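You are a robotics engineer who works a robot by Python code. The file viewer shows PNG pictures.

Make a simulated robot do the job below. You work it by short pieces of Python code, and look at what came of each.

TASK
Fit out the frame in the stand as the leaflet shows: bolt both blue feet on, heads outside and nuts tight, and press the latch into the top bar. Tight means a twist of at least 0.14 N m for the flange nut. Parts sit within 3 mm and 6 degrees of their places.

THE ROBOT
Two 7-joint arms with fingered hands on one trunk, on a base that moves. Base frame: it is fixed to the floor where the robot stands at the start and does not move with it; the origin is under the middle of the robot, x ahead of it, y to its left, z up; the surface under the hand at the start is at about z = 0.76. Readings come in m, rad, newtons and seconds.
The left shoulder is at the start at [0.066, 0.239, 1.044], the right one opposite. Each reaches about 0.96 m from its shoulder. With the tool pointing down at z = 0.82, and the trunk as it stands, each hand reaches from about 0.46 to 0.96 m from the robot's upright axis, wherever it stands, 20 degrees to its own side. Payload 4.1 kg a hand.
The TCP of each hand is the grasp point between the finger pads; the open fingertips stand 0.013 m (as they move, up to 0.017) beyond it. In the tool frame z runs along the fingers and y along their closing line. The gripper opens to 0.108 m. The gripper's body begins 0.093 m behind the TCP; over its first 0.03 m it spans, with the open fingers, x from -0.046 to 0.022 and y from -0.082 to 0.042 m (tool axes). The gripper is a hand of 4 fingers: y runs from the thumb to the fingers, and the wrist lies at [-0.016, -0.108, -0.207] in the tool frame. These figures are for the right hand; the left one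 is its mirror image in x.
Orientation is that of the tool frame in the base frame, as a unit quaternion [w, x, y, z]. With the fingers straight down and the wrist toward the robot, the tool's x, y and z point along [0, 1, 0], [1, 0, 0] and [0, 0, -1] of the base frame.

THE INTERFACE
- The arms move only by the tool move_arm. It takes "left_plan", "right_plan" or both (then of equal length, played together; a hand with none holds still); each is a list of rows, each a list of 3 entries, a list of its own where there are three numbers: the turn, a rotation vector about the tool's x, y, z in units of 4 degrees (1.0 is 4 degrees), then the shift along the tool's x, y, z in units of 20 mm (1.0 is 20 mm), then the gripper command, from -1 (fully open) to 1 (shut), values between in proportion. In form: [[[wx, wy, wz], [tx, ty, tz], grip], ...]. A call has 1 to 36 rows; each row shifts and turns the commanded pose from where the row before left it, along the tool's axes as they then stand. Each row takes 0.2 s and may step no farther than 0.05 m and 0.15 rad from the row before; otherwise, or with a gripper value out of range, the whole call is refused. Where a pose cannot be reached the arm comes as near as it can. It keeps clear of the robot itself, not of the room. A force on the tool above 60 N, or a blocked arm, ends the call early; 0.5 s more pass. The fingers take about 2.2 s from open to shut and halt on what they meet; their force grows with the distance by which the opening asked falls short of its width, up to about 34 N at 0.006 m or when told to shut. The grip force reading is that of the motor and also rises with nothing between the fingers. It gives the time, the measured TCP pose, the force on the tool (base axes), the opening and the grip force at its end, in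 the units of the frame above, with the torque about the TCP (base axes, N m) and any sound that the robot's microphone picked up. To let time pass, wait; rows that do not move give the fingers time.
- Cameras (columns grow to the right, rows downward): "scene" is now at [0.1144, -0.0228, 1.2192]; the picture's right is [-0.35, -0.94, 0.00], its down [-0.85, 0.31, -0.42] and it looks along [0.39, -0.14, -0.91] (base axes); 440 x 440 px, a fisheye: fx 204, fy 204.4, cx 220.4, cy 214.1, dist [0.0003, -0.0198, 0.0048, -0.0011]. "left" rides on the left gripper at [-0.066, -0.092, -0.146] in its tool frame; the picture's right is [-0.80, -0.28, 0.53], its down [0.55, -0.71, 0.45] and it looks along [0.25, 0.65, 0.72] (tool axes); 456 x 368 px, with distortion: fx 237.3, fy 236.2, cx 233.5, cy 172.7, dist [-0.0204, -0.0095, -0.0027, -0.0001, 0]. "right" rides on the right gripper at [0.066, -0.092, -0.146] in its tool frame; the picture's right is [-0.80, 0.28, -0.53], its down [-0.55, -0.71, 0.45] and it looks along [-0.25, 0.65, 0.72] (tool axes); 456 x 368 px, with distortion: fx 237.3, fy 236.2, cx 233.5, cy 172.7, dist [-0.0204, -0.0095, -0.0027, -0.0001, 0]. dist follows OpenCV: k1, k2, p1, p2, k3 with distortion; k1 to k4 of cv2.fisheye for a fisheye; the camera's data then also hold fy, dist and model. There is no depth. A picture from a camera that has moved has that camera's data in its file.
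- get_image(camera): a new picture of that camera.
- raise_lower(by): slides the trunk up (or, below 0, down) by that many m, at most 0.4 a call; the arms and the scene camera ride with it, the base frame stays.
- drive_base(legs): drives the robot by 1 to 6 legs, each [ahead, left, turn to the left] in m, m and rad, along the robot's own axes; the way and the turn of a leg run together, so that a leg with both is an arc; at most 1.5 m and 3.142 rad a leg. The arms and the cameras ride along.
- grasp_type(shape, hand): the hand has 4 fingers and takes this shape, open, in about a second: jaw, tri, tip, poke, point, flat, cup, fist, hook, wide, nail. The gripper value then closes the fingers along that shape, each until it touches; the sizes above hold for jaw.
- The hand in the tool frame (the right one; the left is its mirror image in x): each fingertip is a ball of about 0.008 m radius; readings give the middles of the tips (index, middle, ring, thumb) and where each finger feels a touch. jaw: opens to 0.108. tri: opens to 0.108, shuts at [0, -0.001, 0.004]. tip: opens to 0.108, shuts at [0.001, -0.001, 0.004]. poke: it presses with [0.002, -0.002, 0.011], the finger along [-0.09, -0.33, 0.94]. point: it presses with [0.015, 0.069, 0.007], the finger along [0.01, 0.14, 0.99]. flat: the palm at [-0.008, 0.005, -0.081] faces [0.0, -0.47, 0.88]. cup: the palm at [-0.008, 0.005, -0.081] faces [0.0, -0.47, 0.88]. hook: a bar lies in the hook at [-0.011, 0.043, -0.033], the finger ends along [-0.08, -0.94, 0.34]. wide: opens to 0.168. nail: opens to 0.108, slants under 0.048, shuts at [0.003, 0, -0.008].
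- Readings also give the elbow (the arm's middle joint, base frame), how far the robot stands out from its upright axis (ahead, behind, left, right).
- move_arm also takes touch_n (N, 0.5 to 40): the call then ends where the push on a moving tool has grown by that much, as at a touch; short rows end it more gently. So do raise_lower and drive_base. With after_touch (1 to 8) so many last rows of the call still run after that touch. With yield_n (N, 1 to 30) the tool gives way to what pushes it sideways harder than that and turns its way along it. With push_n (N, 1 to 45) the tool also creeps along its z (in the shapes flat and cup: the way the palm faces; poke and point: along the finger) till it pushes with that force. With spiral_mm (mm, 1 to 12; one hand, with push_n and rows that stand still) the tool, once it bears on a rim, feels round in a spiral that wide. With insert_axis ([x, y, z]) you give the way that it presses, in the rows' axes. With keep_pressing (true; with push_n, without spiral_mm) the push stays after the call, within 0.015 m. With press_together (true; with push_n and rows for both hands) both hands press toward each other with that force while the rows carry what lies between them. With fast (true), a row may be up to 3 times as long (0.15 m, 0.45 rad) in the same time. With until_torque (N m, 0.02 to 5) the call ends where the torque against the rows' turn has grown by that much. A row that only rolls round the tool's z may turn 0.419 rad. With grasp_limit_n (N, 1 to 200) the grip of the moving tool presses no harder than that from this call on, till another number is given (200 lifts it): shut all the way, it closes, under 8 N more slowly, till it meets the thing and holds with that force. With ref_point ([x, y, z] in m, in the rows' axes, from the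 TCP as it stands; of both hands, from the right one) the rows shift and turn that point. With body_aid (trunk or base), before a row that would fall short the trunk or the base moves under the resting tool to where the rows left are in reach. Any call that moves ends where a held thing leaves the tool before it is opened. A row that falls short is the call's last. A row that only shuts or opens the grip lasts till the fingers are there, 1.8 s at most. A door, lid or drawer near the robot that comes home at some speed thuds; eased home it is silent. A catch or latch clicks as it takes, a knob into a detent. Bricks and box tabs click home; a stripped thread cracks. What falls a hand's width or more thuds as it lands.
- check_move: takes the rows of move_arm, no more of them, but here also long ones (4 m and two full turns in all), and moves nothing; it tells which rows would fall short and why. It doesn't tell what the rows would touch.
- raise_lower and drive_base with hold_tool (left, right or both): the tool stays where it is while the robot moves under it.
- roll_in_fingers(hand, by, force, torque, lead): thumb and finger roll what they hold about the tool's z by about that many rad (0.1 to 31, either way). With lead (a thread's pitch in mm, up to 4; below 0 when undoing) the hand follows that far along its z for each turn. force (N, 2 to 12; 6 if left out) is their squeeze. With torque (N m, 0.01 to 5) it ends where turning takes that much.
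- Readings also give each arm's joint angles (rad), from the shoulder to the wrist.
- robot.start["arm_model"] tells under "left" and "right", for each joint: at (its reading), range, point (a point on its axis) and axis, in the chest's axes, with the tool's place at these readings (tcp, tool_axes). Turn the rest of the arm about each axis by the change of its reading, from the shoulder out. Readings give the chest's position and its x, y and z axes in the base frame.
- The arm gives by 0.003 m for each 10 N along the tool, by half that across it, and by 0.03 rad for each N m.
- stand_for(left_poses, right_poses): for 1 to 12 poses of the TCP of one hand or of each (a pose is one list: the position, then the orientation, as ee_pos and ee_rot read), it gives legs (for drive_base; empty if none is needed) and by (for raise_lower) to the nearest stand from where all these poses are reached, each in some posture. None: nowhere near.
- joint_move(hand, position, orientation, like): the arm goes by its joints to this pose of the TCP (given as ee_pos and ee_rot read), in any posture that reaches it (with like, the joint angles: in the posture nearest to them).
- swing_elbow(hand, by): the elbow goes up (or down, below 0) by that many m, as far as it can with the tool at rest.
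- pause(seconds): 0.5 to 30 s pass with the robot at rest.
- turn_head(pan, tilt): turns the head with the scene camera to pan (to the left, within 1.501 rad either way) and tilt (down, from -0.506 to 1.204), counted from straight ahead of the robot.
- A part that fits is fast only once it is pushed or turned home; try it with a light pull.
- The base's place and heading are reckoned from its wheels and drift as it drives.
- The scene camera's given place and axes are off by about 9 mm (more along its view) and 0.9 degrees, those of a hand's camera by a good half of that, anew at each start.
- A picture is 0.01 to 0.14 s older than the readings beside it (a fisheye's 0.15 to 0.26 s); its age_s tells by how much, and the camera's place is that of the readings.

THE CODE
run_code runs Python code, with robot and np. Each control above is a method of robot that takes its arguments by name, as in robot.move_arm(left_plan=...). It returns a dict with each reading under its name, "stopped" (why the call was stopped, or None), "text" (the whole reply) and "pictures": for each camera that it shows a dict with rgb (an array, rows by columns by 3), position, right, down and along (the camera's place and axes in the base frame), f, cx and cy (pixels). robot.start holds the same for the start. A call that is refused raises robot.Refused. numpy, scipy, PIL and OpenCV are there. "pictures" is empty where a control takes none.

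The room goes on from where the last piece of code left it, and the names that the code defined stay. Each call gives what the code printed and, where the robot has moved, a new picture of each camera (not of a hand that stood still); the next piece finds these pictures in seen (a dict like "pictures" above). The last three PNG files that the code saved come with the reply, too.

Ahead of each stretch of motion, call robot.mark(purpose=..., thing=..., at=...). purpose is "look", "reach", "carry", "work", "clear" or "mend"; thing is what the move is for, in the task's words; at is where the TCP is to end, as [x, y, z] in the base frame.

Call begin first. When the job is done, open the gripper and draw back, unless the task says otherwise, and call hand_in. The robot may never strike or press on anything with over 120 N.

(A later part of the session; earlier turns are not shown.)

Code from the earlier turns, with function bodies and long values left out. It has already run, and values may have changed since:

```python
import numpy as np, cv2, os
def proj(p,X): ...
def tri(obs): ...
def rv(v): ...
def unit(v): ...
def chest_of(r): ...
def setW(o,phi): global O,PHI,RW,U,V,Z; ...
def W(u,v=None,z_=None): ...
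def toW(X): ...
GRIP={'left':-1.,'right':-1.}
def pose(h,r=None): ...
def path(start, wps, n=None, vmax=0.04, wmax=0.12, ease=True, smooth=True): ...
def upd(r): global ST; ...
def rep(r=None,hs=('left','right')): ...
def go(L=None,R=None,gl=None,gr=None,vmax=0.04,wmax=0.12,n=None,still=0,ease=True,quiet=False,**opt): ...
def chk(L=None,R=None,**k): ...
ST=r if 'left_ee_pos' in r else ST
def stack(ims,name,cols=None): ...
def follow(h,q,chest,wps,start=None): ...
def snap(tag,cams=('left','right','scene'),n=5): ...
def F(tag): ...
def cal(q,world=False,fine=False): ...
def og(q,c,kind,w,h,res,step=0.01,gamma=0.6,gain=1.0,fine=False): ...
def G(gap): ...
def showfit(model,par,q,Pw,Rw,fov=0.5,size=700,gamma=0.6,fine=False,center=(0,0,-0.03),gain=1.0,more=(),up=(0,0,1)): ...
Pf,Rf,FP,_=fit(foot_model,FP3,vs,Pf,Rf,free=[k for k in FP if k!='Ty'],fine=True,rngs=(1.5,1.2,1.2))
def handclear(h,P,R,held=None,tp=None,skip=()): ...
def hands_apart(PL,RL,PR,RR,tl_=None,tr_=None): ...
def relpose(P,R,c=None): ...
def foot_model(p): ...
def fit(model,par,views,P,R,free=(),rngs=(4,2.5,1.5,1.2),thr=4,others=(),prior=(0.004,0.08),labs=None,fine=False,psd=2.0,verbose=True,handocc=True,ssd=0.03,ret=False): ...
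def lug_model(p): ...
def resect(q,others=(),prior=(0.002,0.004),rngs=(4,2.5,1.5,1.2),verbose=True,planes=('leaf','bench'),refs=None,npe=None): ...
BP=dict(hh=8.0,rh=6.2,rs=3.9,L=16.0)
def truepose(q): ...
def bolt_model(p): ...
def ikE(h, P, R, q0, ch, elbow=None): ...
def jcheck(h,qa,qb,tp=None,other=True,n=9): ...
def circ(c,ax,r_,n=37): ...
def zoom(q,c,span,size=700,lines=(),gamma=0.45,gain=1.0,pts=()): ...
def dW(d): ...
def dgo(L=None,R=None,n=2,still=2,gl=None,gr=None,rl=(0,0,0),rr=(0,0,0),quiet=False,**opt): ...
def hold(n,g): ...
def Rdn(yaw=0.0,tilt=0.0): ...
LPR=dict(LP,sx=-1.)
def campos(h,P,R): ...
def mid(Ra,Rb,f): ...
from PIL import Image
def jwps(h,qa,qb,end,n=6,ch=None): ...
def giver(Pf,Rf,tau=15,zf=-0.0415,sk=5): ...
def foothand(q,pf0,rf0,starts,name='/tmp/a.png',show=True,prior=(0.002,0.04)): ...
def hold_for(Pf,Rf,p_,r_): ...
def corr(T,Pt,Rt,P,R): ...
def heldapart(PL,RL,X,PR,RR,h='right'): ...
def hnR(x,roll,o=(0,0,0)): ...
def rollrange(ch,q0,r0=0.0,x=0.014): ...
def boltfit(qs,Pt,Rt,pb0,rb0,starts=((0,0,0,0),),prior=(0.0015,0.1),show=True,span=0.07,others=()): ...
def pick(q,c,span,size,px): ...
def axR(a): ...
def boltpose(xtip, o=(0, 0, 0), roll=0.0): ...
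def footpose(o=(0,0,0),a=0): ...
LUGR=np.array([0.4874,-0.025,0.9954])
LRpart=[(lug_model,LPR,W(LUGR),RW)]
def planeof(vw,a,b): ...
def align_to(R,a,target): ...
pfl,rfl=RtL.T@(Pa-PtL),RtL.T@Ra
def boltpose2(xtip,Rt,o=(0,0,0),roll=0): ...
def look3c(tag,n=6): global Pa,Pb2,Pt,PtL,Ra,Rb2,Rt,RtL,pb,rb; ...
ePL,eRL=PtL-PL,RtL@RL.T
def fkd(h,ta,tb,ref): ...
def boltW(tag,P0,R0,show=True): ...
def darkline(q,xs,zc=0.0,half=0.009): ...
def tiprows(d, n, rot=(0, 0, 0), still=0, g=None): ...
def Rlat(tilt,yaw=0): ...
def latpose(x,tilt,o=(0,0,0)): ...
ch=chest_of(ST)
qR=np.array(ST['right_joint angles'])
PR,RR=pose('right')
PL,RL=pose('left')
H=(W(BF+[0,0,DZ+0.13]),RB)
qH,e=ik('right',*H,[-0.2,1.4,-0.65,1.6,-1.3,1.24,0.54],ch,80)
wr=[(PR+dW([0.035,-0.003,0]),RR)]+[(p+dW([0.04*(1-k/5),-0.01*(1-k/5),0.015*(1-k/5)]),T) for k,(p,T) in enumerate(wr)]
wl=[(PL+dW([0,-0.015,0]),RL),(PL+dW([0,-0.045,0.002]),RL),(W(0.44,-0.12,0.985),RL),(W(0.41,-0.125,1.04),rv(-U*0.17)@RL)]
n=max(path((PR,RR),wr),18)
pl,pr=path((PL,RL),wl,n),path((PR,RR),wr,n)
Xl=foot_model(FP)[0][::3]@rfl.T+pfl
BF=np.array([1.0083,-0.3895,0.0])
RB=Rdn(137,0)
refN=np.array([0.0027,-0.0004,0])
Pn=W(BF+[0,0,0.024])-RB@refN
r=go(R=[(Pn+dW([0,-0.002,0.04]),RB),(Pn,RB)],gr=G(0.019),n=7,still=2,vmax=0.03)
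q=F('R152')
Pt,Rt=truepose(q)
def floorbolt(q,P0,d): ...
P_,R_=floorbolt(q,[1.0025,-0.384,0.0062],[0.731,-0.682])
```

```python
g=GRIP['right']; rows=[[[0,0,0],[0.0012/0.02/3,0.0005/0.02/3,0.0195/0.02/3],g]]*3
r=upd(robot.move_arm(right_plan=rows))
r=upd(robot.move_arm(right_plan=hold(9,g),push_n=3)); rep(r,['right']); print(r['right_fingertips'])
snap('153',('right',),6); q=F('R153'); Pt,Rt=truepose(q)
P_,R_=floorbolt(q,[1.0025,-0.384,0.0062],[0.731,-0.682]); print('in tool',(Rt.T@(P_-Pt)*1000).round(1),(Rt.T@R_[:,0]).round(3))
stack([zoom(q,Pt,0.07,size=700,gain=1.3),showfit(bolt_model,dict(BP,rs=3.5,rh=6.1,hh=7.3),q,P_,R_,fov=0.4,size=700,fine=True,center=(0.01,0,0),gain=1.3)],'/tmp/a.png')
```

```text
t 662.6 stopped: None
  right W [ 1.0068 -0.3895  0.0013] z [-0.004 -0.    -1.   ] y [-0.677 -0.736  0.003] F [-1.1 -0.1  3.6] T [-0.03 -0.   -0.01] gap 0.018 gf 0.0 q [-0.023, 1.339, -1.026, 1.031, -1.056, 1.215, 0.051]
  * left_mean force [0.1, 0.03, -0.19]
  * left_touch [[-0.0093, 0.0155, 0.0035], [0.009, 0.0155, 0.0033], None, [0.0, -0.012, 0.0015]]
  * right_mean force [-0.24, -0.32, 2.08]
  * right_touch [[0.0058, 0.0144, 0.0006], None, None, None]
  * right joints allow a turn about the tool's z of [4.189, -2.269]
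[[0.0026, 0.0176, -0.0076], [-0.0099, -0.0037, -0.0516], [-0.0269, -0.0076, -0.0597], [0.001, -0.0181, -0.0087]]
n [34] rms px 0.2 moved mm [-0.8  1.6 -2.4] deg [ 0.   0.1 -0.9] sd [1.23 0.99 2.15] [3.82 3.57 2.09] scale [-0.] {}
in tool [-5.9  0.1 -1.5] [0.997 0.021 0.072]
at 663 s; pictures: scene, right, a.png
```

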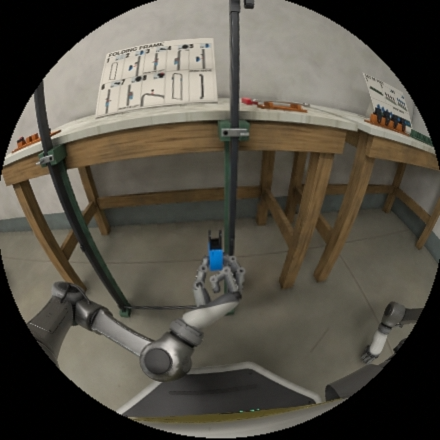

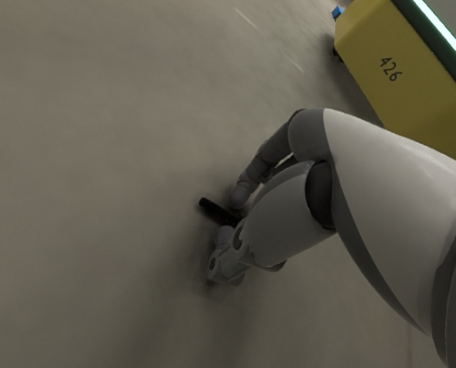

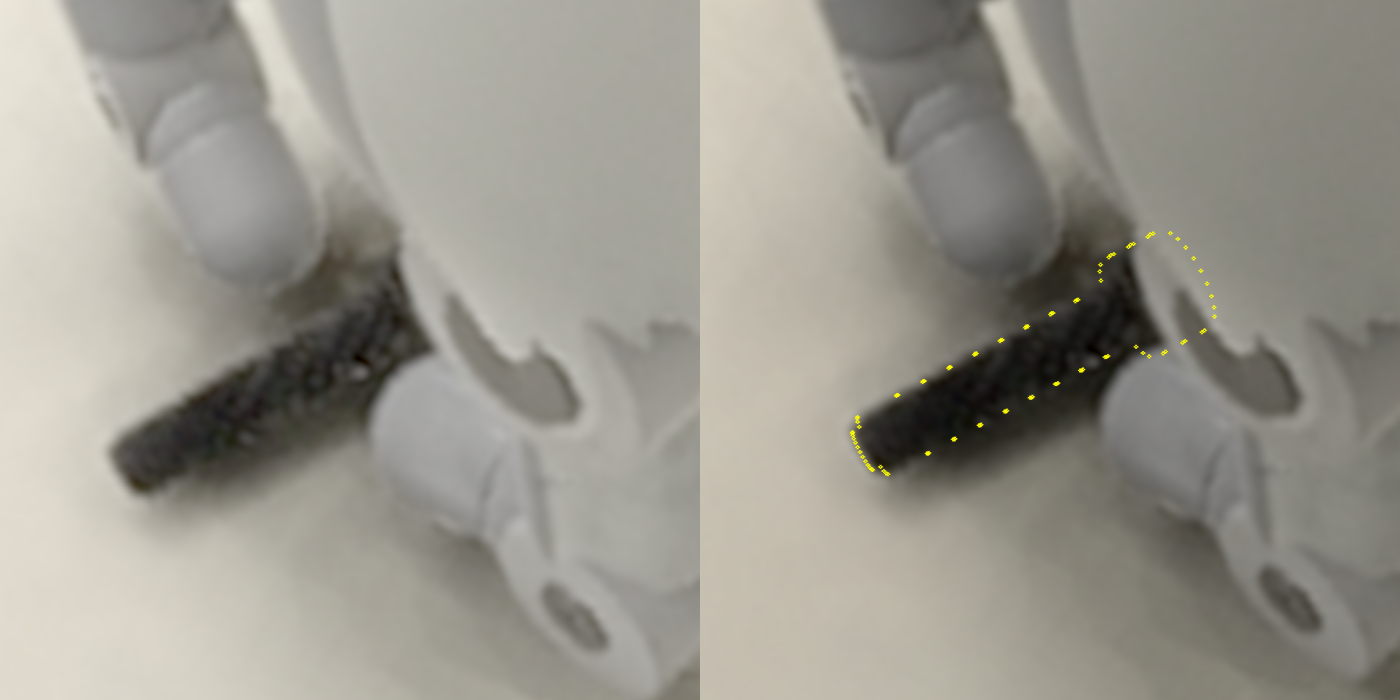

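```python
r=upd(robot.move_arm(right_plan=hold(5,1.0),push_n=3,grasp_limit_n=5)); GRIP['right']=1.0; rep(r,['right']); print(r['right_fingertips'])
snap('154',('right',),4)
r=dgo(R=[0,0,0.024],n=3,still=3); print(r['right_fingertips'])
snap('155',('right',),6)
stack([zoom(F(t),truepose(F(t))[0],0.07,size=700,gain=1.3) for t in('R154','R155')],'/tmp/a.png')
```

```text
t 664.1 stopped: None
  right W [ 1.0066 -0.3895  0.0016] z [-0.004  0.002 -1.   ] y [-0.677 -0.736  0.001] F [ 0.3 -0.2  0.3] T [-0.02  0.    0.01] gap 0.0025 gf 4.4 q [-0.026, 1.34, -1.025, 1.037, -1.056, 1.211, 0.052]
  * left_mean force [-0.14, 0.11, -0.56]
  * left_touch [[-0.0101, 0.0147, 0.0036], [0.0087, 0.0146, 0.004], None, [0.0003, -0.0116, 0.0023]]
  * right_mean force [-0.65, -1.1, 3.1]
  * right_touch [[0.0023, 0.0057, -0.0064], None, None, [0.0022, -0.0011, -0.0072]]
  * right joints allow a turn about the tool's z of [4.189, -2.269]
[[0.0021, 0.0105, -0.0086], [-0.0093, -0.0047, -0.0566], [-0.0265, -0.0086, -0.0653], [0.0023, -0.0067, -0.0095]]
t 665.8 stopped: None
  right W [ 1.0071 -0.3885  0.0262] z [-0.004  0.002 -1.   ] y [-0.677 -0.736  0.001] F [-0.5  0.6  0.2] T [-0.03 -0.05  0.04] gap 0.0024 gf 5.4 q [-0.047, 1.407, -1.009, 1.117, -1.04, 1.208, 0.075]
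  * left_mean force [-0.37, -0.14, -0.46]
  * left_touch [[-0.0111, 0.0145, 0.0042], [0.0088, 0.0147, 0.0035], None, [-0.0003, -0.0117, 0.0024]]
  * right_mean force [-0.12, 0.0, -0.29]
  * right_touch [[0.0026, 0.0055, -0.0048], None, None, [0.0016, -0.0016, -0.0063]]
  * right joints allow a turn about the tool's z of [4.189, -2.269]
[[0.0021, 0.0105, -0.0072], [-0.0084, -0.0035, -0.0608], [-0.0265, -0.0049, -0.0691], [0.0023, -0.0067, -0.0095]]
at 666 s; pictures: scene, right, a.png
```

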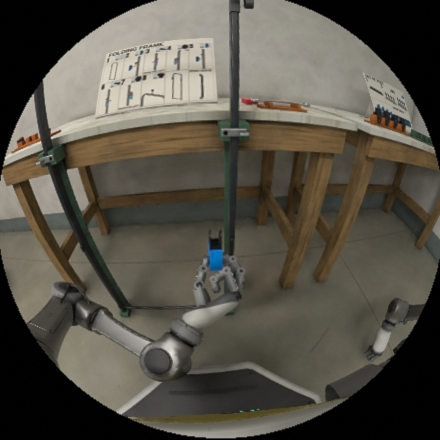

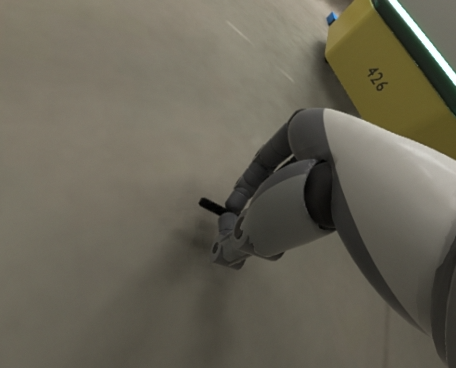

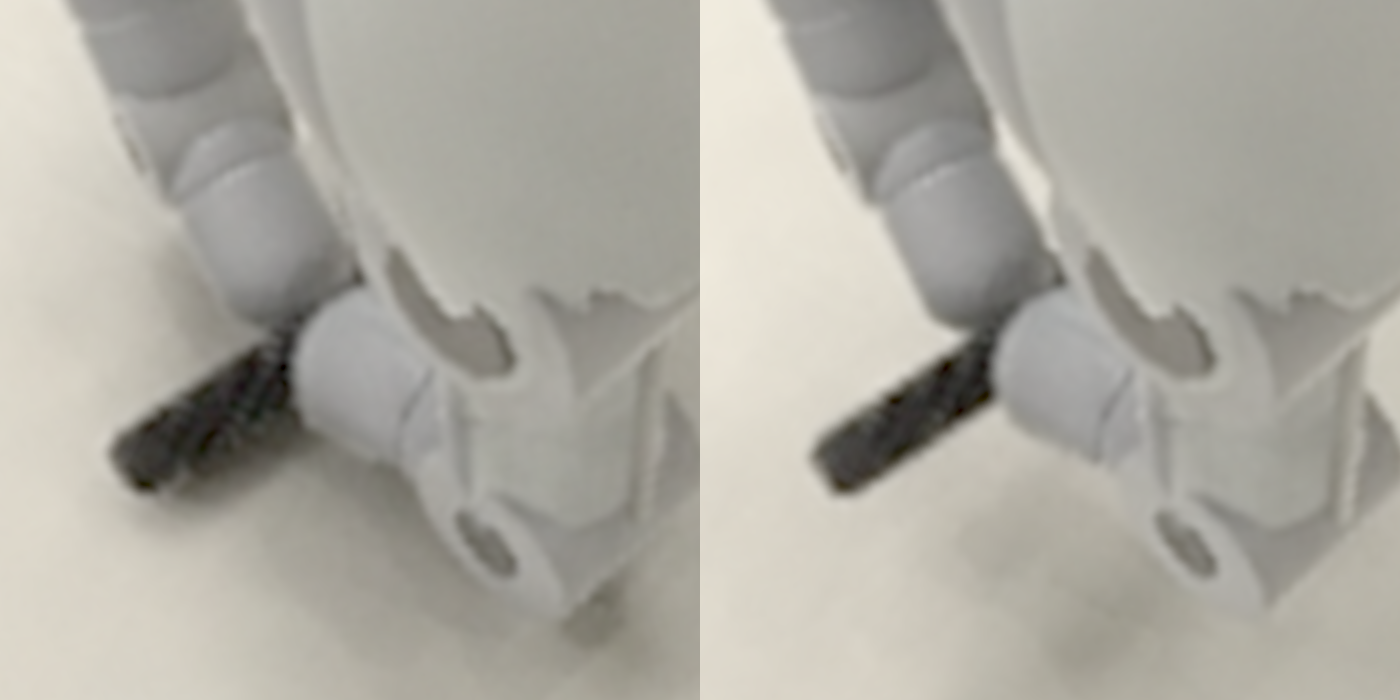

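```python
r=upd(robot.pause(seconds=4)); print(r['right_touch'],r['right_finger_gap'],r['right_grip_force'],r['right_fingertips'])
snap('156',('right',),6)
BP3=dict(BP,rs=3.4,rh=6.1,hh=7.3,L=33.0)
def tipdir(q,c=np.array([0.002,0.002,-0.005])):
    # centre line and end of the dark shank in the tool frame, on the plane z = c[2]
    Pt,Rt=truepose(q); cq=cal(q,fine=True); g=q['rgb'].mean(2).astype(np.float32); o=[]
    def samp(X): uv=proj(cq,Pt+X@Rt.T); return cv2.remap(g,uv[:,0].astype(np.float32)[None],uv[:,1].astype(np.float32)[None],cv2.INTER_CUBIC)[0]
    for x in(0.016,0.02,0.024):
        ys=np.linspace(-0.008,0.011,96); I=samp(np.c_[np.full(96,x),ys,np.full(96,c[2])]); w=np.clip((I.max()+I.min())/2-I,0,None); o.append((w*ys).sum()/w.sum())
    xs=np.linspace(0.02,0.04,201); I=samp(np.c_[xs,o[2]+(o[2]-o[0])/0.008*(xs-0.024),np.full(201,c[2])]); e=xs[np.argmax(I>(I[:20].mean()+I[-20:].mean())/2)]
    return (np.array(o)*1000).round(2),round(e*1000,2)
for t in('R155','R156'): print(tipdir(F(t)))
stack([zoom(F(t),truepose(F(t))[0],0.07,size=700,gain=1.3) for t in('R155','R156')],'/tmp/a.png')
```

```text
[[0.0027, 0.0048, -0.0052], None, None, [0.0022, -0.001, -0.006]] 0.0011 4.7 [[0.0021, 0.0105, -0.0072], [-0.0084, -0.0035, -0.0608], [-0.0265, -0.0049, -0.0691], [0.0018, -0.0067, -0.0081]]
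(array([-2.  , -2.68, -2.98]), np.float64(28.5))
(array([-2.32, -2.77, -3.25]), np.float64(28.7))
at 670 s; pictures: scene, a.png
```

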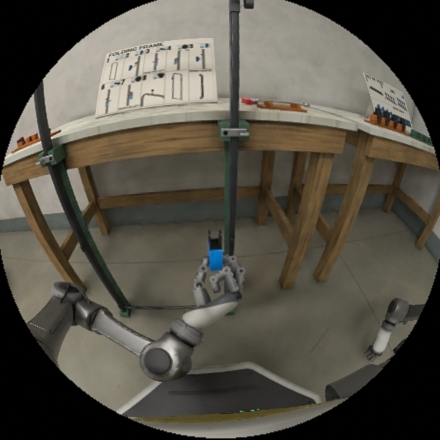

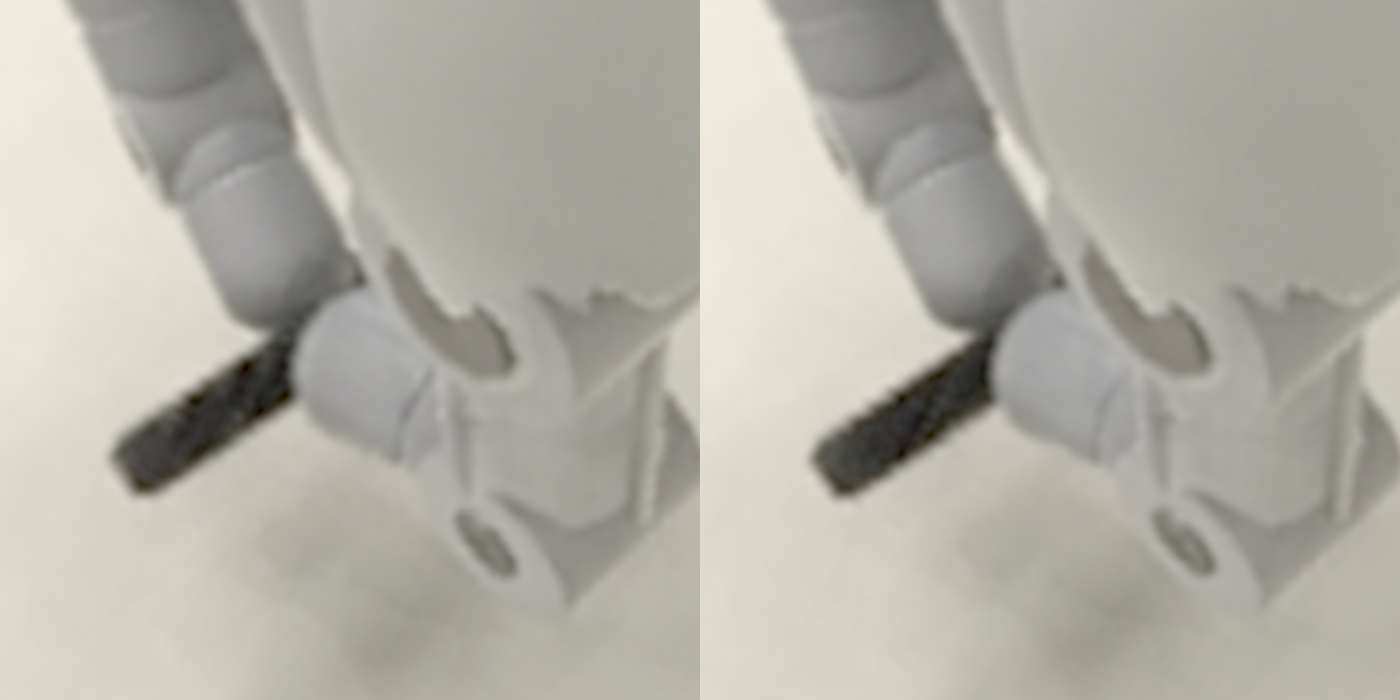

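```python
robot.mark(purpose='mend',thing='bolt',at=W(LUGR+[0.045,0,0]).tolist())
r=upd(robot.raise_lower(by=0.4)); print(r['stopped'],r.get('right_touch'))
if not r['stopped']: r=upd(robot.raise_lower(by=0.29))
rep(r); print(r['chest position']); snap('157',n=3); print(tipdir(F('R157')))
ch=chest_of(ST); qR=np.array(ST['right_joint angles']); qL=np.array(ST['left_joint angles']); PR,RR=pose('right'); PL,RL=pose('left')
pb=np.array([-0.0048,0.003,-0.0053]); rb=axR([0.0335,-0.0052,0.0015])
def latpose(xtip,tilt=60,o=(0,0,0)):
    R=align_to(Rdn(0,tilt),rb[:,0],-U); return W(LUGR+np.array([xtip,0,0])+o)-R@(pb+0.033*rb[:,0]),R
eR=latpose(0.03); q1=ikE('right',*eR,[0.07,0.56,-0.88,2.05,-1.06,-1.01,1.46],ch,W(0.8,-0.42,0.97)); print(q1.round(2))
jcheck('right',qR,q1,n=7); print(hands_apart(*footpose(),*latpose(-0.003)),handclear('right',*latpose(-0.003)))
```

```text
None [[0.001, 0.0049, -0.0043], None, None, [-0.0001, -0.0008, -0.0032]]
t 679.4 stopped: None
  left W [ 0.4098 -0.1253  1.1702] z [0.005 0.946 0.323] y [ 0.999  0.005 -0.032] F [ 0.7  0.6 -0.3] T [ 0.02 -0.    0.03] gap 0.023 gf 25.2 q [0.888, 0.553, -1.67, 2.372, -1.052, -1.349, -0.183]
  right W [ 1.0059 -0.388   0.7156] z [-0.004  0.002 -1.   ] y [-0.677 -0.736  0.001] F [-0.5 -0.2 -1. ] T [-0.02 -0.02  0.  ] gap 0.0011 gf 5.0 q [-0.052, 1.41, -1.009, 1.126, -1.038, 1.203, 0.077]
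  * left_touch [[-0.0102, 0.0154, 0.0043], [0.0093, 0.0144, 0.0043], None, [-0.0006, -0.0116, 0.0015]]
  * right_touch [[0.0014, 0.0051, -0.0039], None, None, [-0.0003, -0.0016, -0.003]]
[0.8407, 0.3337, 1.2807]
(array([-4.5 , -2.62, -1.49]), np.float64(23.0))
[ 0.07  0.65 -0.87  2.06 -1.25 -1.06  1.8 ]
0.0 [ 1.007 -0.388  0.715] [-0.  0. -1.] (0.3212, 'wrist-bench') (np.float64(0.32), 'wr-bench') 0.397 (0.591, 'palm-wrist')
0.17 [ 0.911 -0.304  0.653] [ 0.09  0.23 -0.97] (0.2806, 'wrist-bench') (np.float64(0.283), 'wr-bench') 0.363 (0.5189, 'palm-wrist')
0.33 [ 0.799 -0.213  0.641] [ 0.13  0.42 -0.9 ] (0.2353, 'wrist-bench') (np.float64(0.237), 'wr-bench') 0.318 (0.4383, 'palm-wrist')
0.5 [ 0.69  -0.13   0.681] [ 0.14  0.56 -0.82] (0.1518, 'f3-clampR') (np.float64(0.181), 'wr-bench') 0.271 (0.3545, 'palm-wrist')
0.67 [ 0.602 -0.065  0.765] [ 0.1   0.66 -0.74] (0.0514, 'f0-clampR') (np.float64(0.112), 'wr-clampR') 0.21 (0.2671, 'palm-wrist')
0.83 [ 0.551 -0.027  0.877] [ 0.02  0.76 -0.65] (0.0452, 'palm-lugR') (np.float64(0.057), 'wr-lugR') 0.161 (0.1792, 'palm-wrist')
1.0 [ 0.545 -0.022  0.991] [-0.04  0.87 -0.5 ] (0.0352, 'th1-lugR') (np.float64(0.056), 'wr-lugR') 0.122 (0.1019, 'palm-wrist')
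(0.0249, 'f3-th1') (0.0023, 'th1-lugR')
at 679 s; pictures: scene, right, left
```

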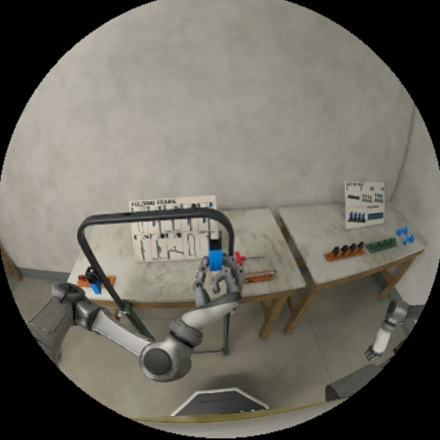

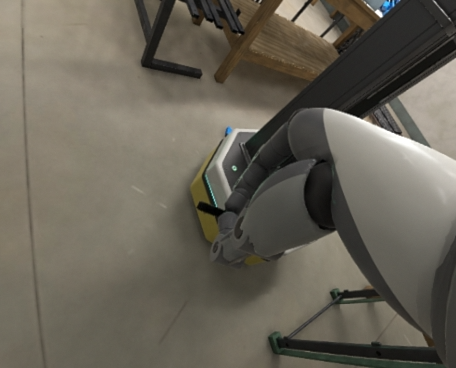

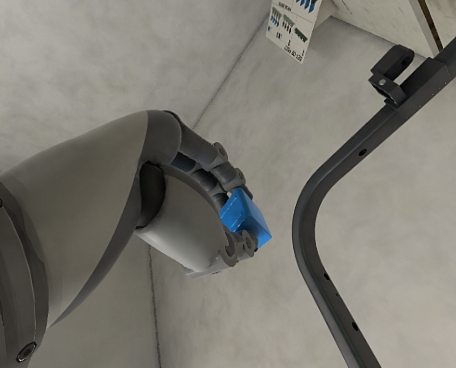

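```python
wr=jwps('right',qR,q1,eR); off=[(0,0,0.03),(0.02,-0.01,0.07),(0.05,-0.02,0.09),(0.06,-0.02,0.08),(0.04,-0.01,0.05),(0,0,0)]
wr=[(p+dW(o),T) for (p,T),o in zip(wr,off)]
tL=footpose((0,-0.03,0.0),-1.0); tL=(tL[0]-ePL,eRL.T@tL[1])
wl=[(W(0.45,-0.11,1.03),mid(RL,tL[1],0.7)),(tL[0]+dW([-0.005,-0.02,0.01]),tL[1]),tL]
n=max(path((PR,RR),wr),path((PL,RL),wl)); pl,pr=path((PL,RL),wl,n),path((PR,RR),wr,n)
print(n,min(hands_apart(*a,*b)[0] for a,b in zip(pl,pr)),min(handclear('left',*a,held=Xl)[0] for a in pl),min(handclear('right',*a)[0] for a in pr))
print([x[:2] for x in follow('right',qR,ch,wr)][-1])
r=go(L=wl,R=wr,n=n,still=1); print(r['right_fingertips'])
snap('158',n=6)
q=F('R158'); im=Image.fromarray(np.clip(q['rgb'],0,255).astype('uint8')); im.resize((im.width*3,im.height*3),Image.LANCZOS).save('/tmp/a.png')
```

```text
27 0.0032 0.0052 0.0352
(array([-0.22,  0.19, -0.43,  2.03, -1.38, -0.48,  1.56]), np.float64(0.0))
t 686.3 stopped: None
  left W [ 0.4836 -0.0579  0.9359] z [0.011 0.878 0.479] y [ 1.     0.003 -0.029] F [-0.8  0.5 -0.2] T [ 0.02 -0.02  0.01] gap 0.023 gf 25.4 q [0.77, 0.293, -1.787, 1.398, -1.517, -1.267, 0.478]
  right W [ 0.5443 -0.0206  0.9895] z [-0.042  0.867 -0.497] y [0.151 0.497 0.855] F [ 0.8  0.3 -0.5] T [0.01 0.01 0.01] gap 0.0003 gf 5.0 q [-0.229, 0.187, -0.415, 2.023, -1.408, -0.466, 1.578]
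  * left_touch [[-0.0096, 0.0149, 0.0033], [0.0094, 0.0152, 0.0039], None, [-0.0004, -0.012, 0.0022]]
  * right_touch [[-0.0004, 0.0055, -0.0032], None, None, [-0.0008, -0.0014, -0.0019]]
  * left joints allow a turn about the tool's z of [1.047, -1.571]
  * right joints allow a turn about the tool's z of [0.524, -5.236]
[[0.003, 0.0089, -0.0081], [-0.0084, -0.0035, -0.0608], [-0.0265, -0.0049, -0.0691], [0.0012, -0.0064, -0.0089]]
at 686 s; pictures: scene, right, left, a.png
```

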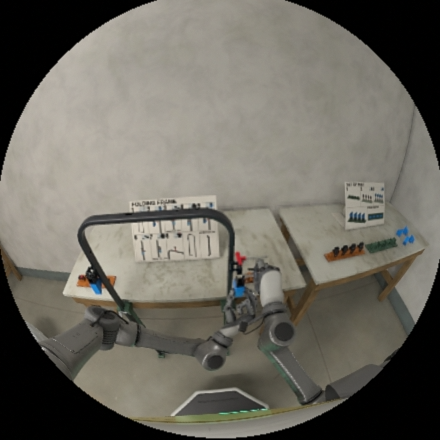

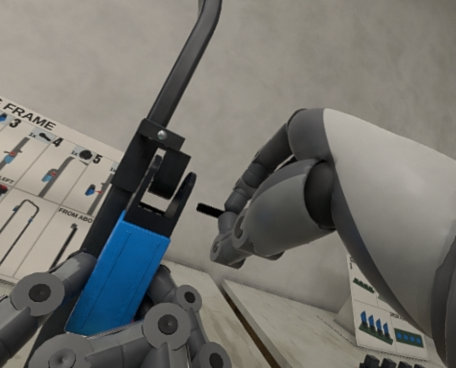

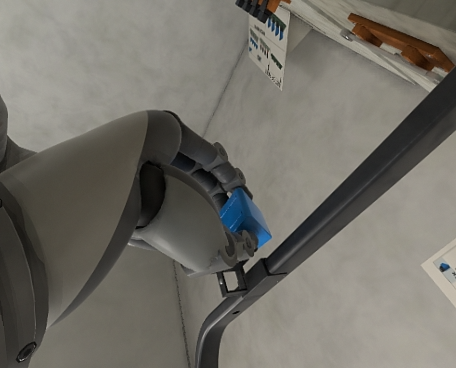

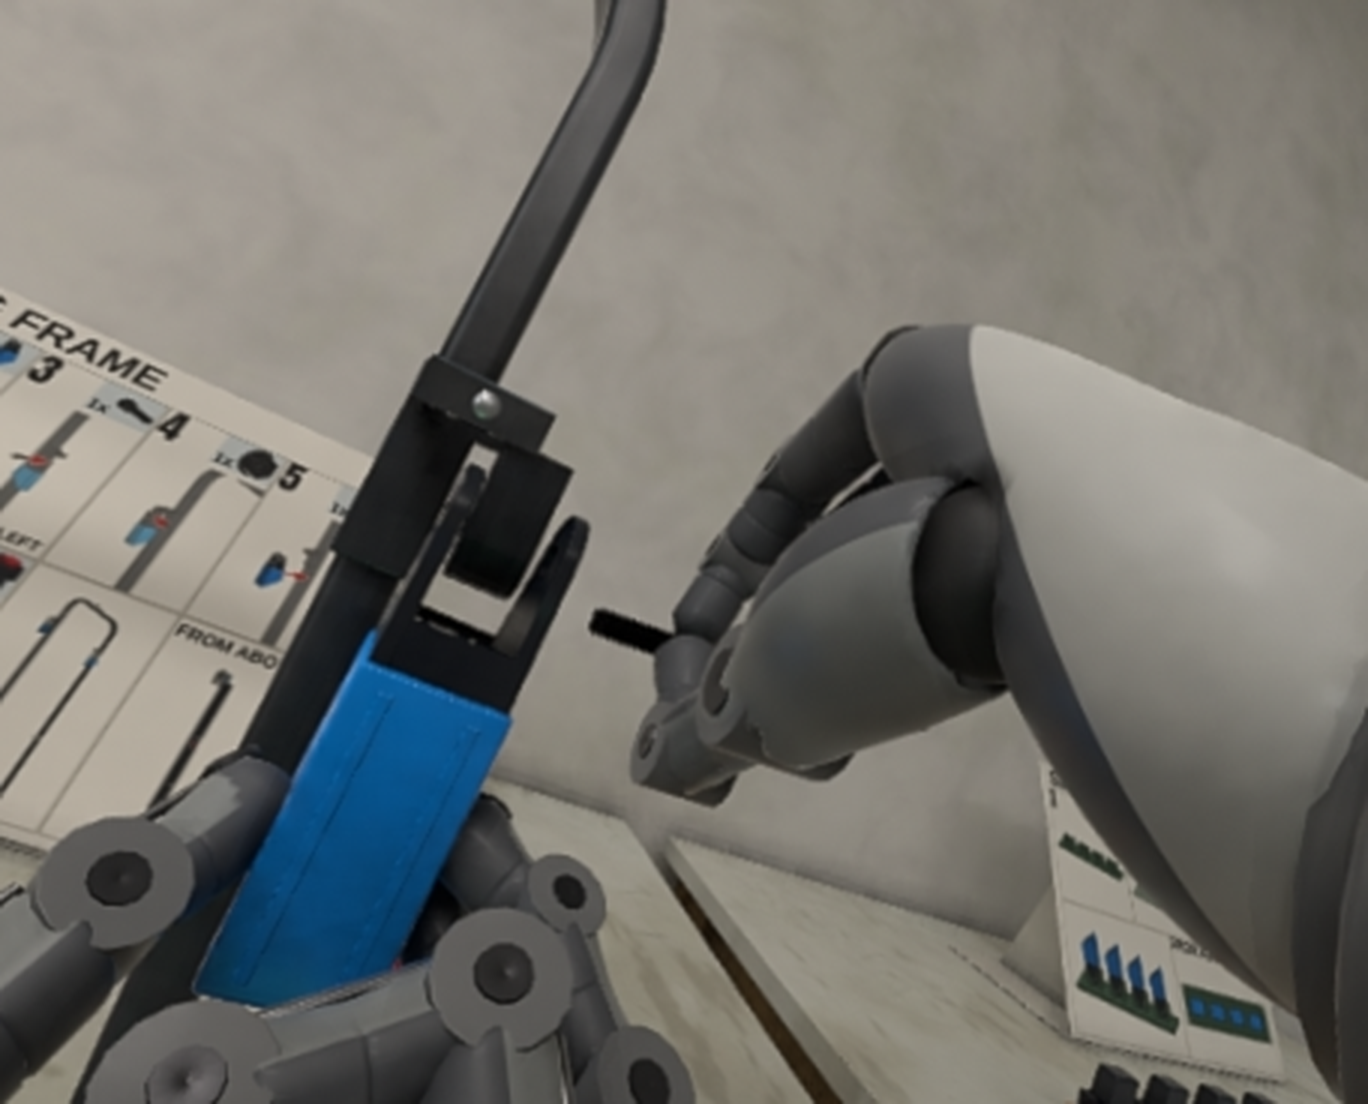

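```python
tag='158'; P0_,R0_=pose('left'); Pa,Ra=P0_+ePL+R0_@pfl,eRL@R0_@rfl; fs_=(foot_model(FP)[3],Pa,Ra); ls=(lug_model(LPR)[3],W(LUGR),RW)
for c_ in'RSL': resect(F(c_+tag),others=[fs_])
Pt,Rt=truepose(F('R'+tag)); PtL,RtL=truepose(F('L'+tag))
Pa,Ra,_,ob=fit(foot_model,FP,[(F(c_+tag),None) for c_ in'RSL'],Pa,Ra,fine=True,prior=(0.002,0.02),ssd=0.005,others=[ls],rngs=(4,2.5,1.5,1.2)); relpose(Pa,Ra,LUGR); relpose(PtL+RtL@pfl,RtL@rfl,LUGR)
print(hands_apart(*pose('left'),*pose('right')),hands_apart(*footpose(),*latpose(-0.003)),tipdir(F('R158'),np.array([0,0.002,-0.002])))
c=Pt+Rt@[0.015,0,-0.002]
stack([zoom(F('R158'),c,0.05,size=740,gain=1.1),zoom(F('S158'),c,0.08,size=740,gain=1.0)],'/tmp/a.png')
stack([showfit(foot_model,FP,F('R158'),Pa,Ra,fov=0.55,size=740,fine=True,center=(0,0.01,-0.01),more=LRpart,gain=1.4),showfit(foot_model,FP,F('S158'),Pa,Ra,fov=0.13/0.65,size=740,fine=True,center=(0.01,0.015,-0.01),more=LRpart)],'/tmp/b.png')
```

```text
R158 pts 111 edges 123 rms 0.14 0.25 TCP err W mm [-0.4 -1.4  0.5] rot mrad [-0.2 -1.3 -2.1]
S158 pts 92 edges 369 rms 0.16 0.29 
L158 pts 0 edges 81 rms None 0.23 TCP err W mm [ 0.6 -1.   0.3] rot mrad [-0.4 -2.5  3.8]
n [115, 104, 31] rms px 0.27 moved mm [ 0.6 -1.2  1.5] deg [0.1 1.7 1.8] sd [0.03 0.15 0.05] [0.17 0.06 0.1 ] scale [ 0.013 -0.006 -0.   ] {}
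rel to lug mm [ -1.1  -30.25   1.07] rot deg [-0.93  1.6   1.53]
rel to lug mm [ -1.28 -29.73   2.14] rot deg [-0.91 -0.02 -0.01]
(0.0252, 'f3-th0') (0.0249, 'f3-th1') (array([-4.  , -4.9 , -5.41]), np.float64(27.1))
at 686 s; pictures: a.png, b.png
```

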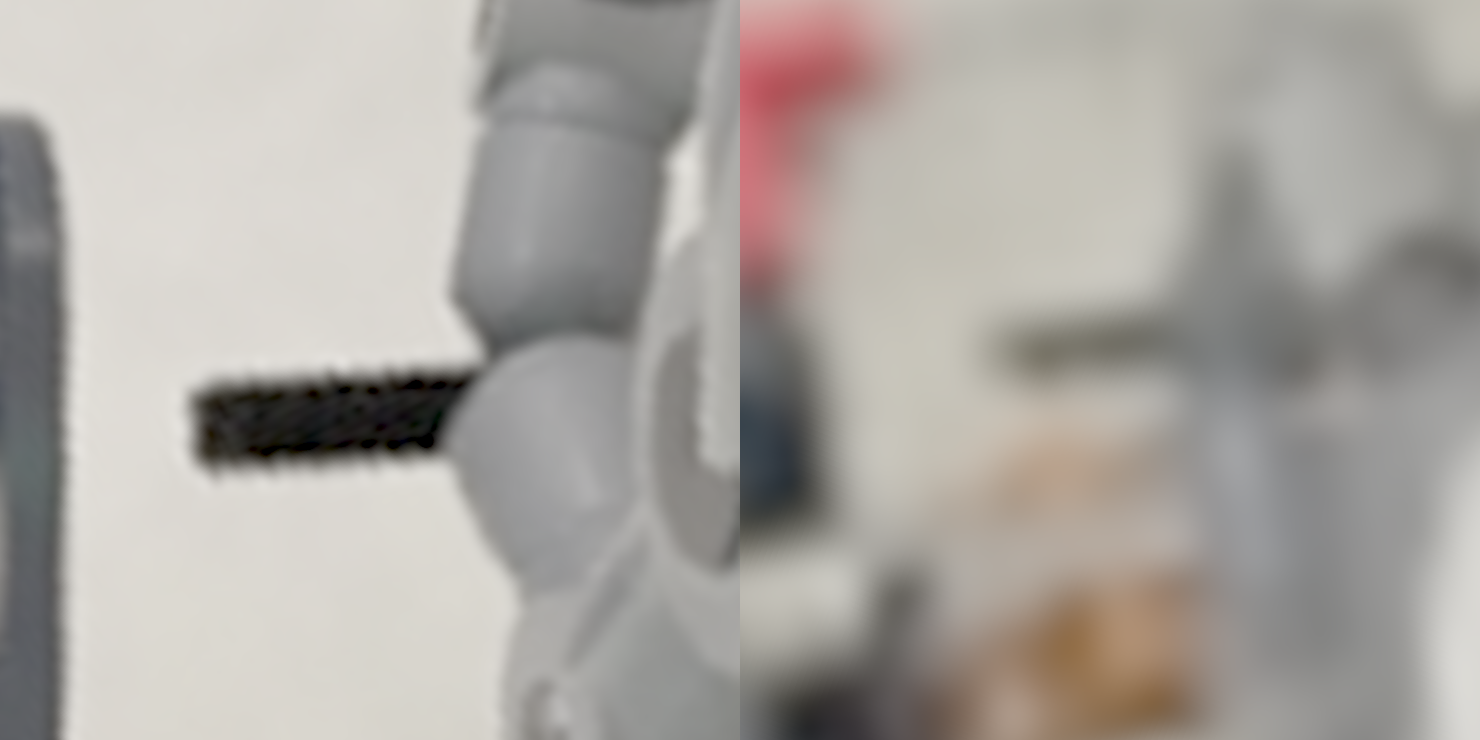

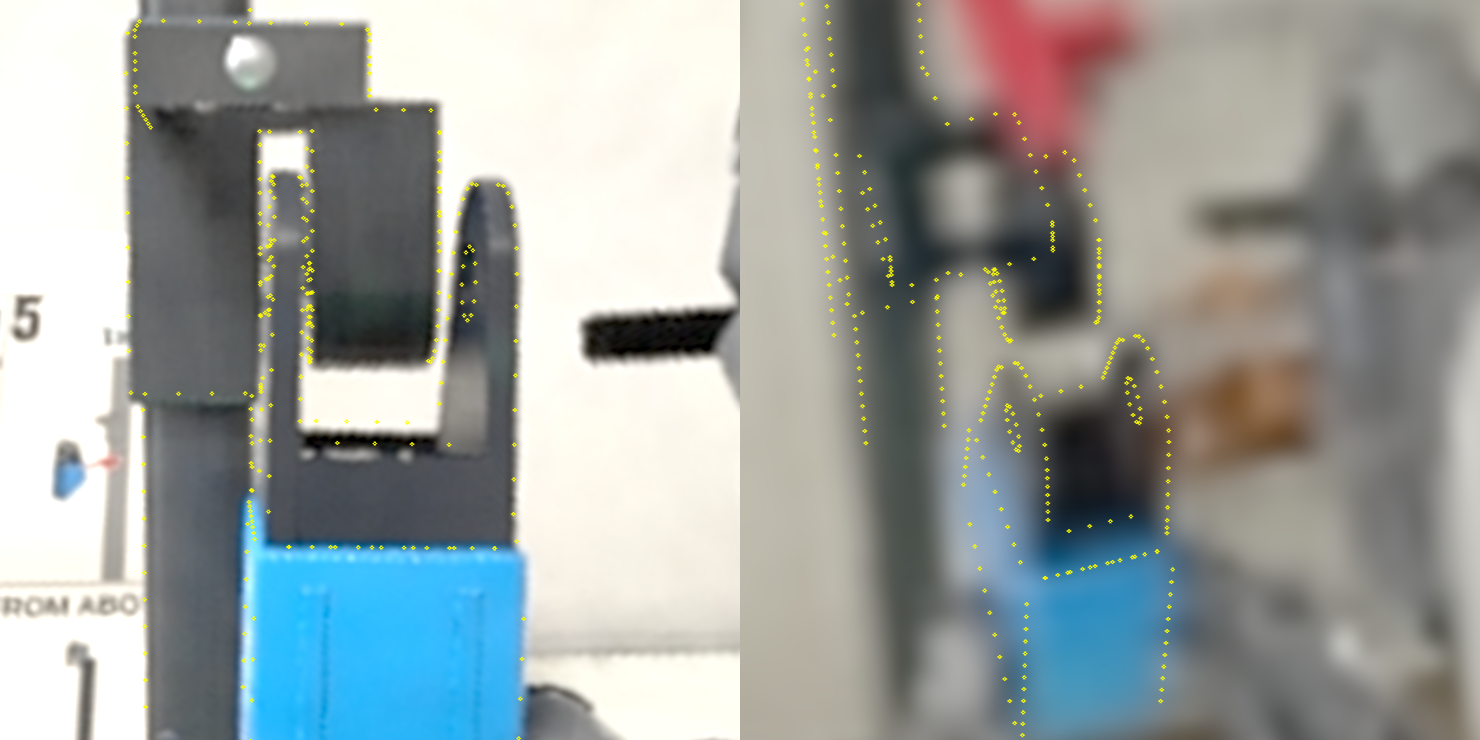

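```python
def boltW2(tag,P0,R0,prior=(0.003,0.1)):
    global pb,rb
    P_,R_,_,ob=fit(bolt_model,dict(BP3,rs=3.15,ch=0.6),[(F('R'+tag),None),(F('S'+tag),None)],P0,R0,fine=True,prior=prior,ssd=0.003,labs=['shank','tip','tiprim'],rngs=(2,1.5,1.2),others=[(foot_model(FP)[3],Pa,Ra)])
    Pt,Rt=truepose(F('R'+tag)); p_,r_=Rt.T@(P_-Pt),Rt.T@R_
    print('tip',((toW(P_+0.033*R_[:,0])-LUGR)*1000).round(1),'axis',(RW.T@R_[:,0]).round(3),'| tool: pinch',((p_+r_[:,0]*(0.0-p_[0])/r_[0,0])*1000).round(1),'tip',((p_+0.033*r_[:,0])*1000).round(1))
    c=P_+0.022*R_[:,0]; ln=[circ(P_+0.033*R_[:,0],R_[:,0],0.0031),np.array([P_,P_+0.033*R_[:,0]])]
    stack([zoom(F('R'+tag),c,0.05,size=740,gain=1.1,lines=ln),zoom(F('S'+tag),c,0.08,size=740,gain=1.0,lines=ln)],'/tmp/a.png')
    return P_,R_
tipW,e=tri([pick(F('R158'),c,0.05,740,(200,427)),pick(F('S158'),c,0.08,740,(1000-740,347))]); print('tip',((toW(tipW)-LUGR)*1000).round(1),(Rt.T@(tipW-Pt)*1000).round(1),e)
v1=pick(F('R158'),c,0.05,740,(0,0))[0]; v2=pick(F('S158'),c,0.08,740,(0,0))[0]
ax=unit(np.cross(planeof(v1,(215,425),(440,412)),planeof(v2,(1030-740,345),(1160-740,336)))); ax*=np.sign(ax@-U); print('axis W',RW.T@ax)
pin=Pt+Rt@[-0.0006,0.002,-0.0022]; print('axis via touch',RW.T@unit(tipW-pin))
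P_,R_=boltW2('158',tipW-0.033*ax,axR(ax))
print(darkline(F('S158'),np.arange(0.034,0.047,0.003),toW(P_+0.027*R_[:,0])[2]-LUGR[2],0.014))
```

```text
tip [32.3 12.3 -6.4] [24.1  0.2  9.5] [array([ 3.6, -0.2]), array([-2.4,  0.2])]
axis W [-0.9551  0.2906 -0.0573]
axis via touch [-0.9181  0.3733 -0.1332]
n [46, 44] rms px 0.21 moved mm [-0.8  0.9  0.4] deg [ 1.1 -1.2 -3. ] sd [0.08 0.63 0.4 ] [4.86 1.   1.41] scale [ 0.002 -0.   ] {}
tip [31.1 11.5 -6.6] axis [-0.968  0.24  -0.077] | tool: pinch [0.  1.8 1.4] tip [25.2 -0.6  8.9]
[10.0, 9.65, 9.39, 8.7, 8.1]
at 686 s; pictures: a.png
```

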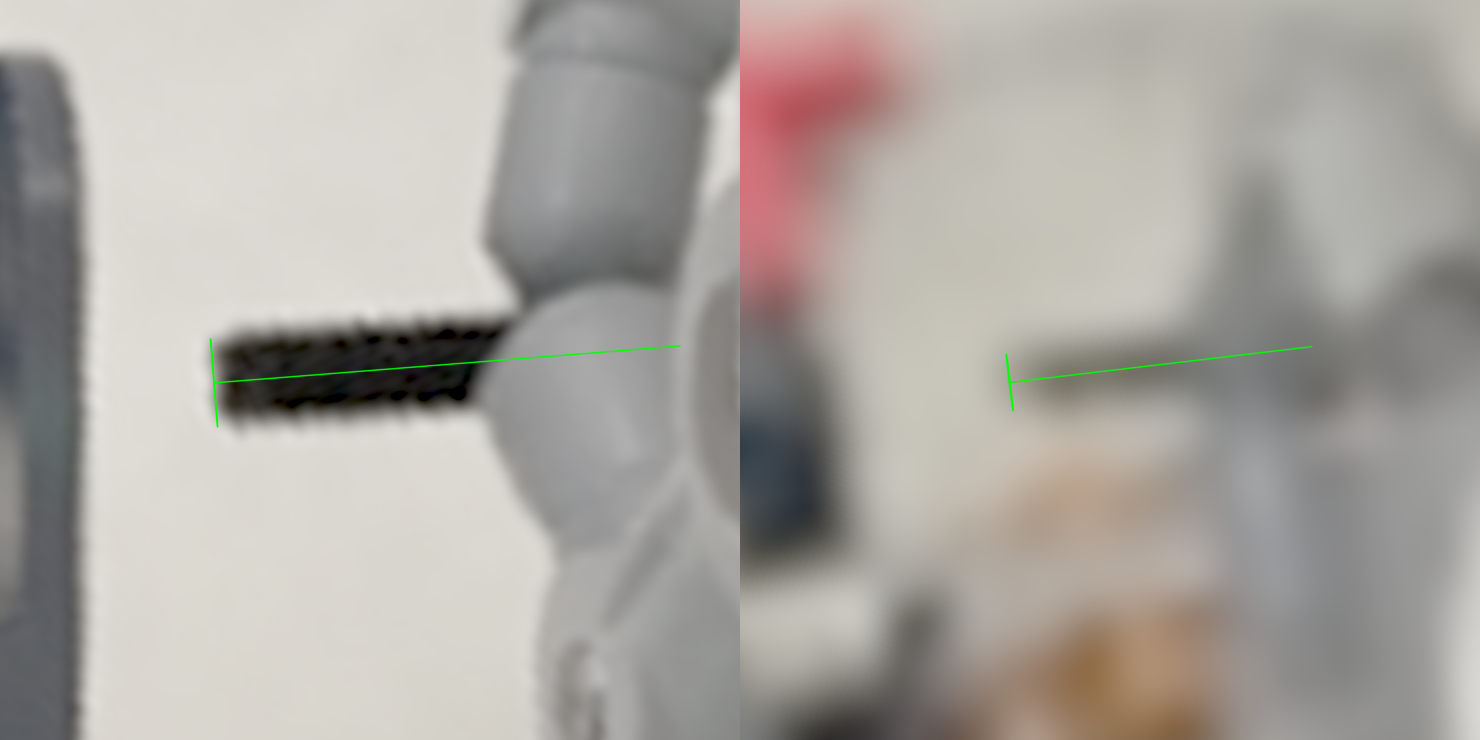

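```python
axW=unit(dW([-0.958,0.275,-0.08])); tipW=P_+0.033*R_[:,0]; rb=axR(Rt.T@axW); pb=Rt.T@(tipW-0.033*axW-Pt)
Ra2=mid(RtL@rfl,Ra,0.7); pfl,rfl=RtL.T@(Pa-PtL),RtL.T@Ra2
PL,RL=pose('left'); PR,RR=pose('right'); ch=chest_of(ST); ePL,eRL=PtL-PL,RtL@RL.T
eL=footpose((0,-0.0005,0.0002),-1.0); tL=corr(eL,PtL,RtL,PL,RL); m1=corr(footpose((0,-0.022,0.0002),-1.0),PtL,RtL,PL,RL)
eR=boltpose2(0.0175,Rt); tR=corr(eR,Pt,Rt,PR,RR); e2=boltpose2(-0.004,Rt)
fr=follow('right',np.array(ST['right_joint angles']),ch,[tR,e2]); n=8
ap=min(hands_apart(*a,*b)[0] for a,b in zip(path((PL,RL),[m1,tL],n),path((PR,RR),[tR],n)))
print(fr[0][:2],fr[1][:2],ap,hands_apart(*eL,*e2),((toW(campos('right',*eR))-LUGR)*1000).round())
if ap>0.012 and fr[1][1]<0.002:
    robot.mark(purpose='mend',thing='second blue foot and bolt',at=tR[0].tolist())
    r=go(L=[m1,tL],R=[tR],n=n,touch_n=3); print(r['right_fingertips'])
    look3c('159',n=5); print(fkd('left','L158','L159',pfl),fkd('right','R158','R159',pb+0.033*rb[:,0]))
```

```text
(array([-0.22,  0.32, -0.36,  2.03, -1.29, -0.2 ,  1.72]), np.float64(0.0)) (array([-0.2 ,  0.31, -0.42,  2.03, -1.29, -0.25,  1.69]), np.float64(0.0)) 0.0254 (0.0272, 'f3-th1') [  24. -188.    7.]
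t 688.4 stopped: None
  left W [ 0.4872 -0.0309  0.9364] z [0.019 0.88  0.475] y [ 1.    -0.014 -0.014] F [ 0.3  0.7 -0.8] T [0.   0.01 0.04] gap 0.023 gf 24.7 q [0.813, 0.284, -1.787, 1.332, -1.508, -1.255, 0.572]
  right W [ 0.5344 -0.0252  0.9933] z [-0.317  0.817 -0.481] y [0.082 0.529 0.845] F [0.7 0.7 0. ] T [-0.01 -0.02  0.01] gap 0.0002 gf 5.2 q [-0.223, 0.323, -0.356, 2.033, -1.302, -0.199, 1.74]
  * left_touch [[-0.01, 0.0146, 0.0042], [0.0078, 0.0154, 0.0042], None, [0.0004, -0.0124, 0.0016]]
  * right_touch [[-0.0002, 0.0048, -0.0029], None, None, [-0.0014, -0.0011, -0.0014]]
  * left joints allow a turn about the tool's z of [1.571, -1.396]
  * right joints allow a turn about the tool's z of [1.047, -5.411]
[[0.003, 0.0089, -0.0081], [-0.0084, -0.0035, -0.0608], [-0.0265, -0.0049, -0.0691], [0.0012, -0.0064, -0.0089]]
R159 pts 208 edges 112 rms 0.09 0.29 TCP err W mm [-0.7 -0.6  1.3] rot mrad [-1.6 -1.  -0.4]
S159 pts 98 edges 356 rms 0.18 0.3 
L159 pts 0 edges 65 rms None 0.23 TCP err W mm [-0.6 -0.5 -2.5] rot mrad [ 0.8 -2.5  5.7]
n [103, 81, 31] rms px 0.33 moved mm [-1.   2.9 -1.9] deg [-2.   0.7 -0.1] sd [0.07 0.17 0.06] [0.19 0.08 0.17] scale [ 0.004 -0.004 -0.002] {}
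rel to lug mm [ 0.87 -0.01 -0.31] rot deg [-3.22  0.92 -0.08]
bolt tip as carried [19.7  0.4  0.3] [-1.     0.002  0.005]
(array([ 1.83, 28.28, -1.01]), array([ 2.8 , 27.36,  0.51])) (array([-11.31, -11.68,   6.  ]), array([-11.19, -11.88,   6.04]))
at 689 s; pictures: scene, right, left, a.png
```

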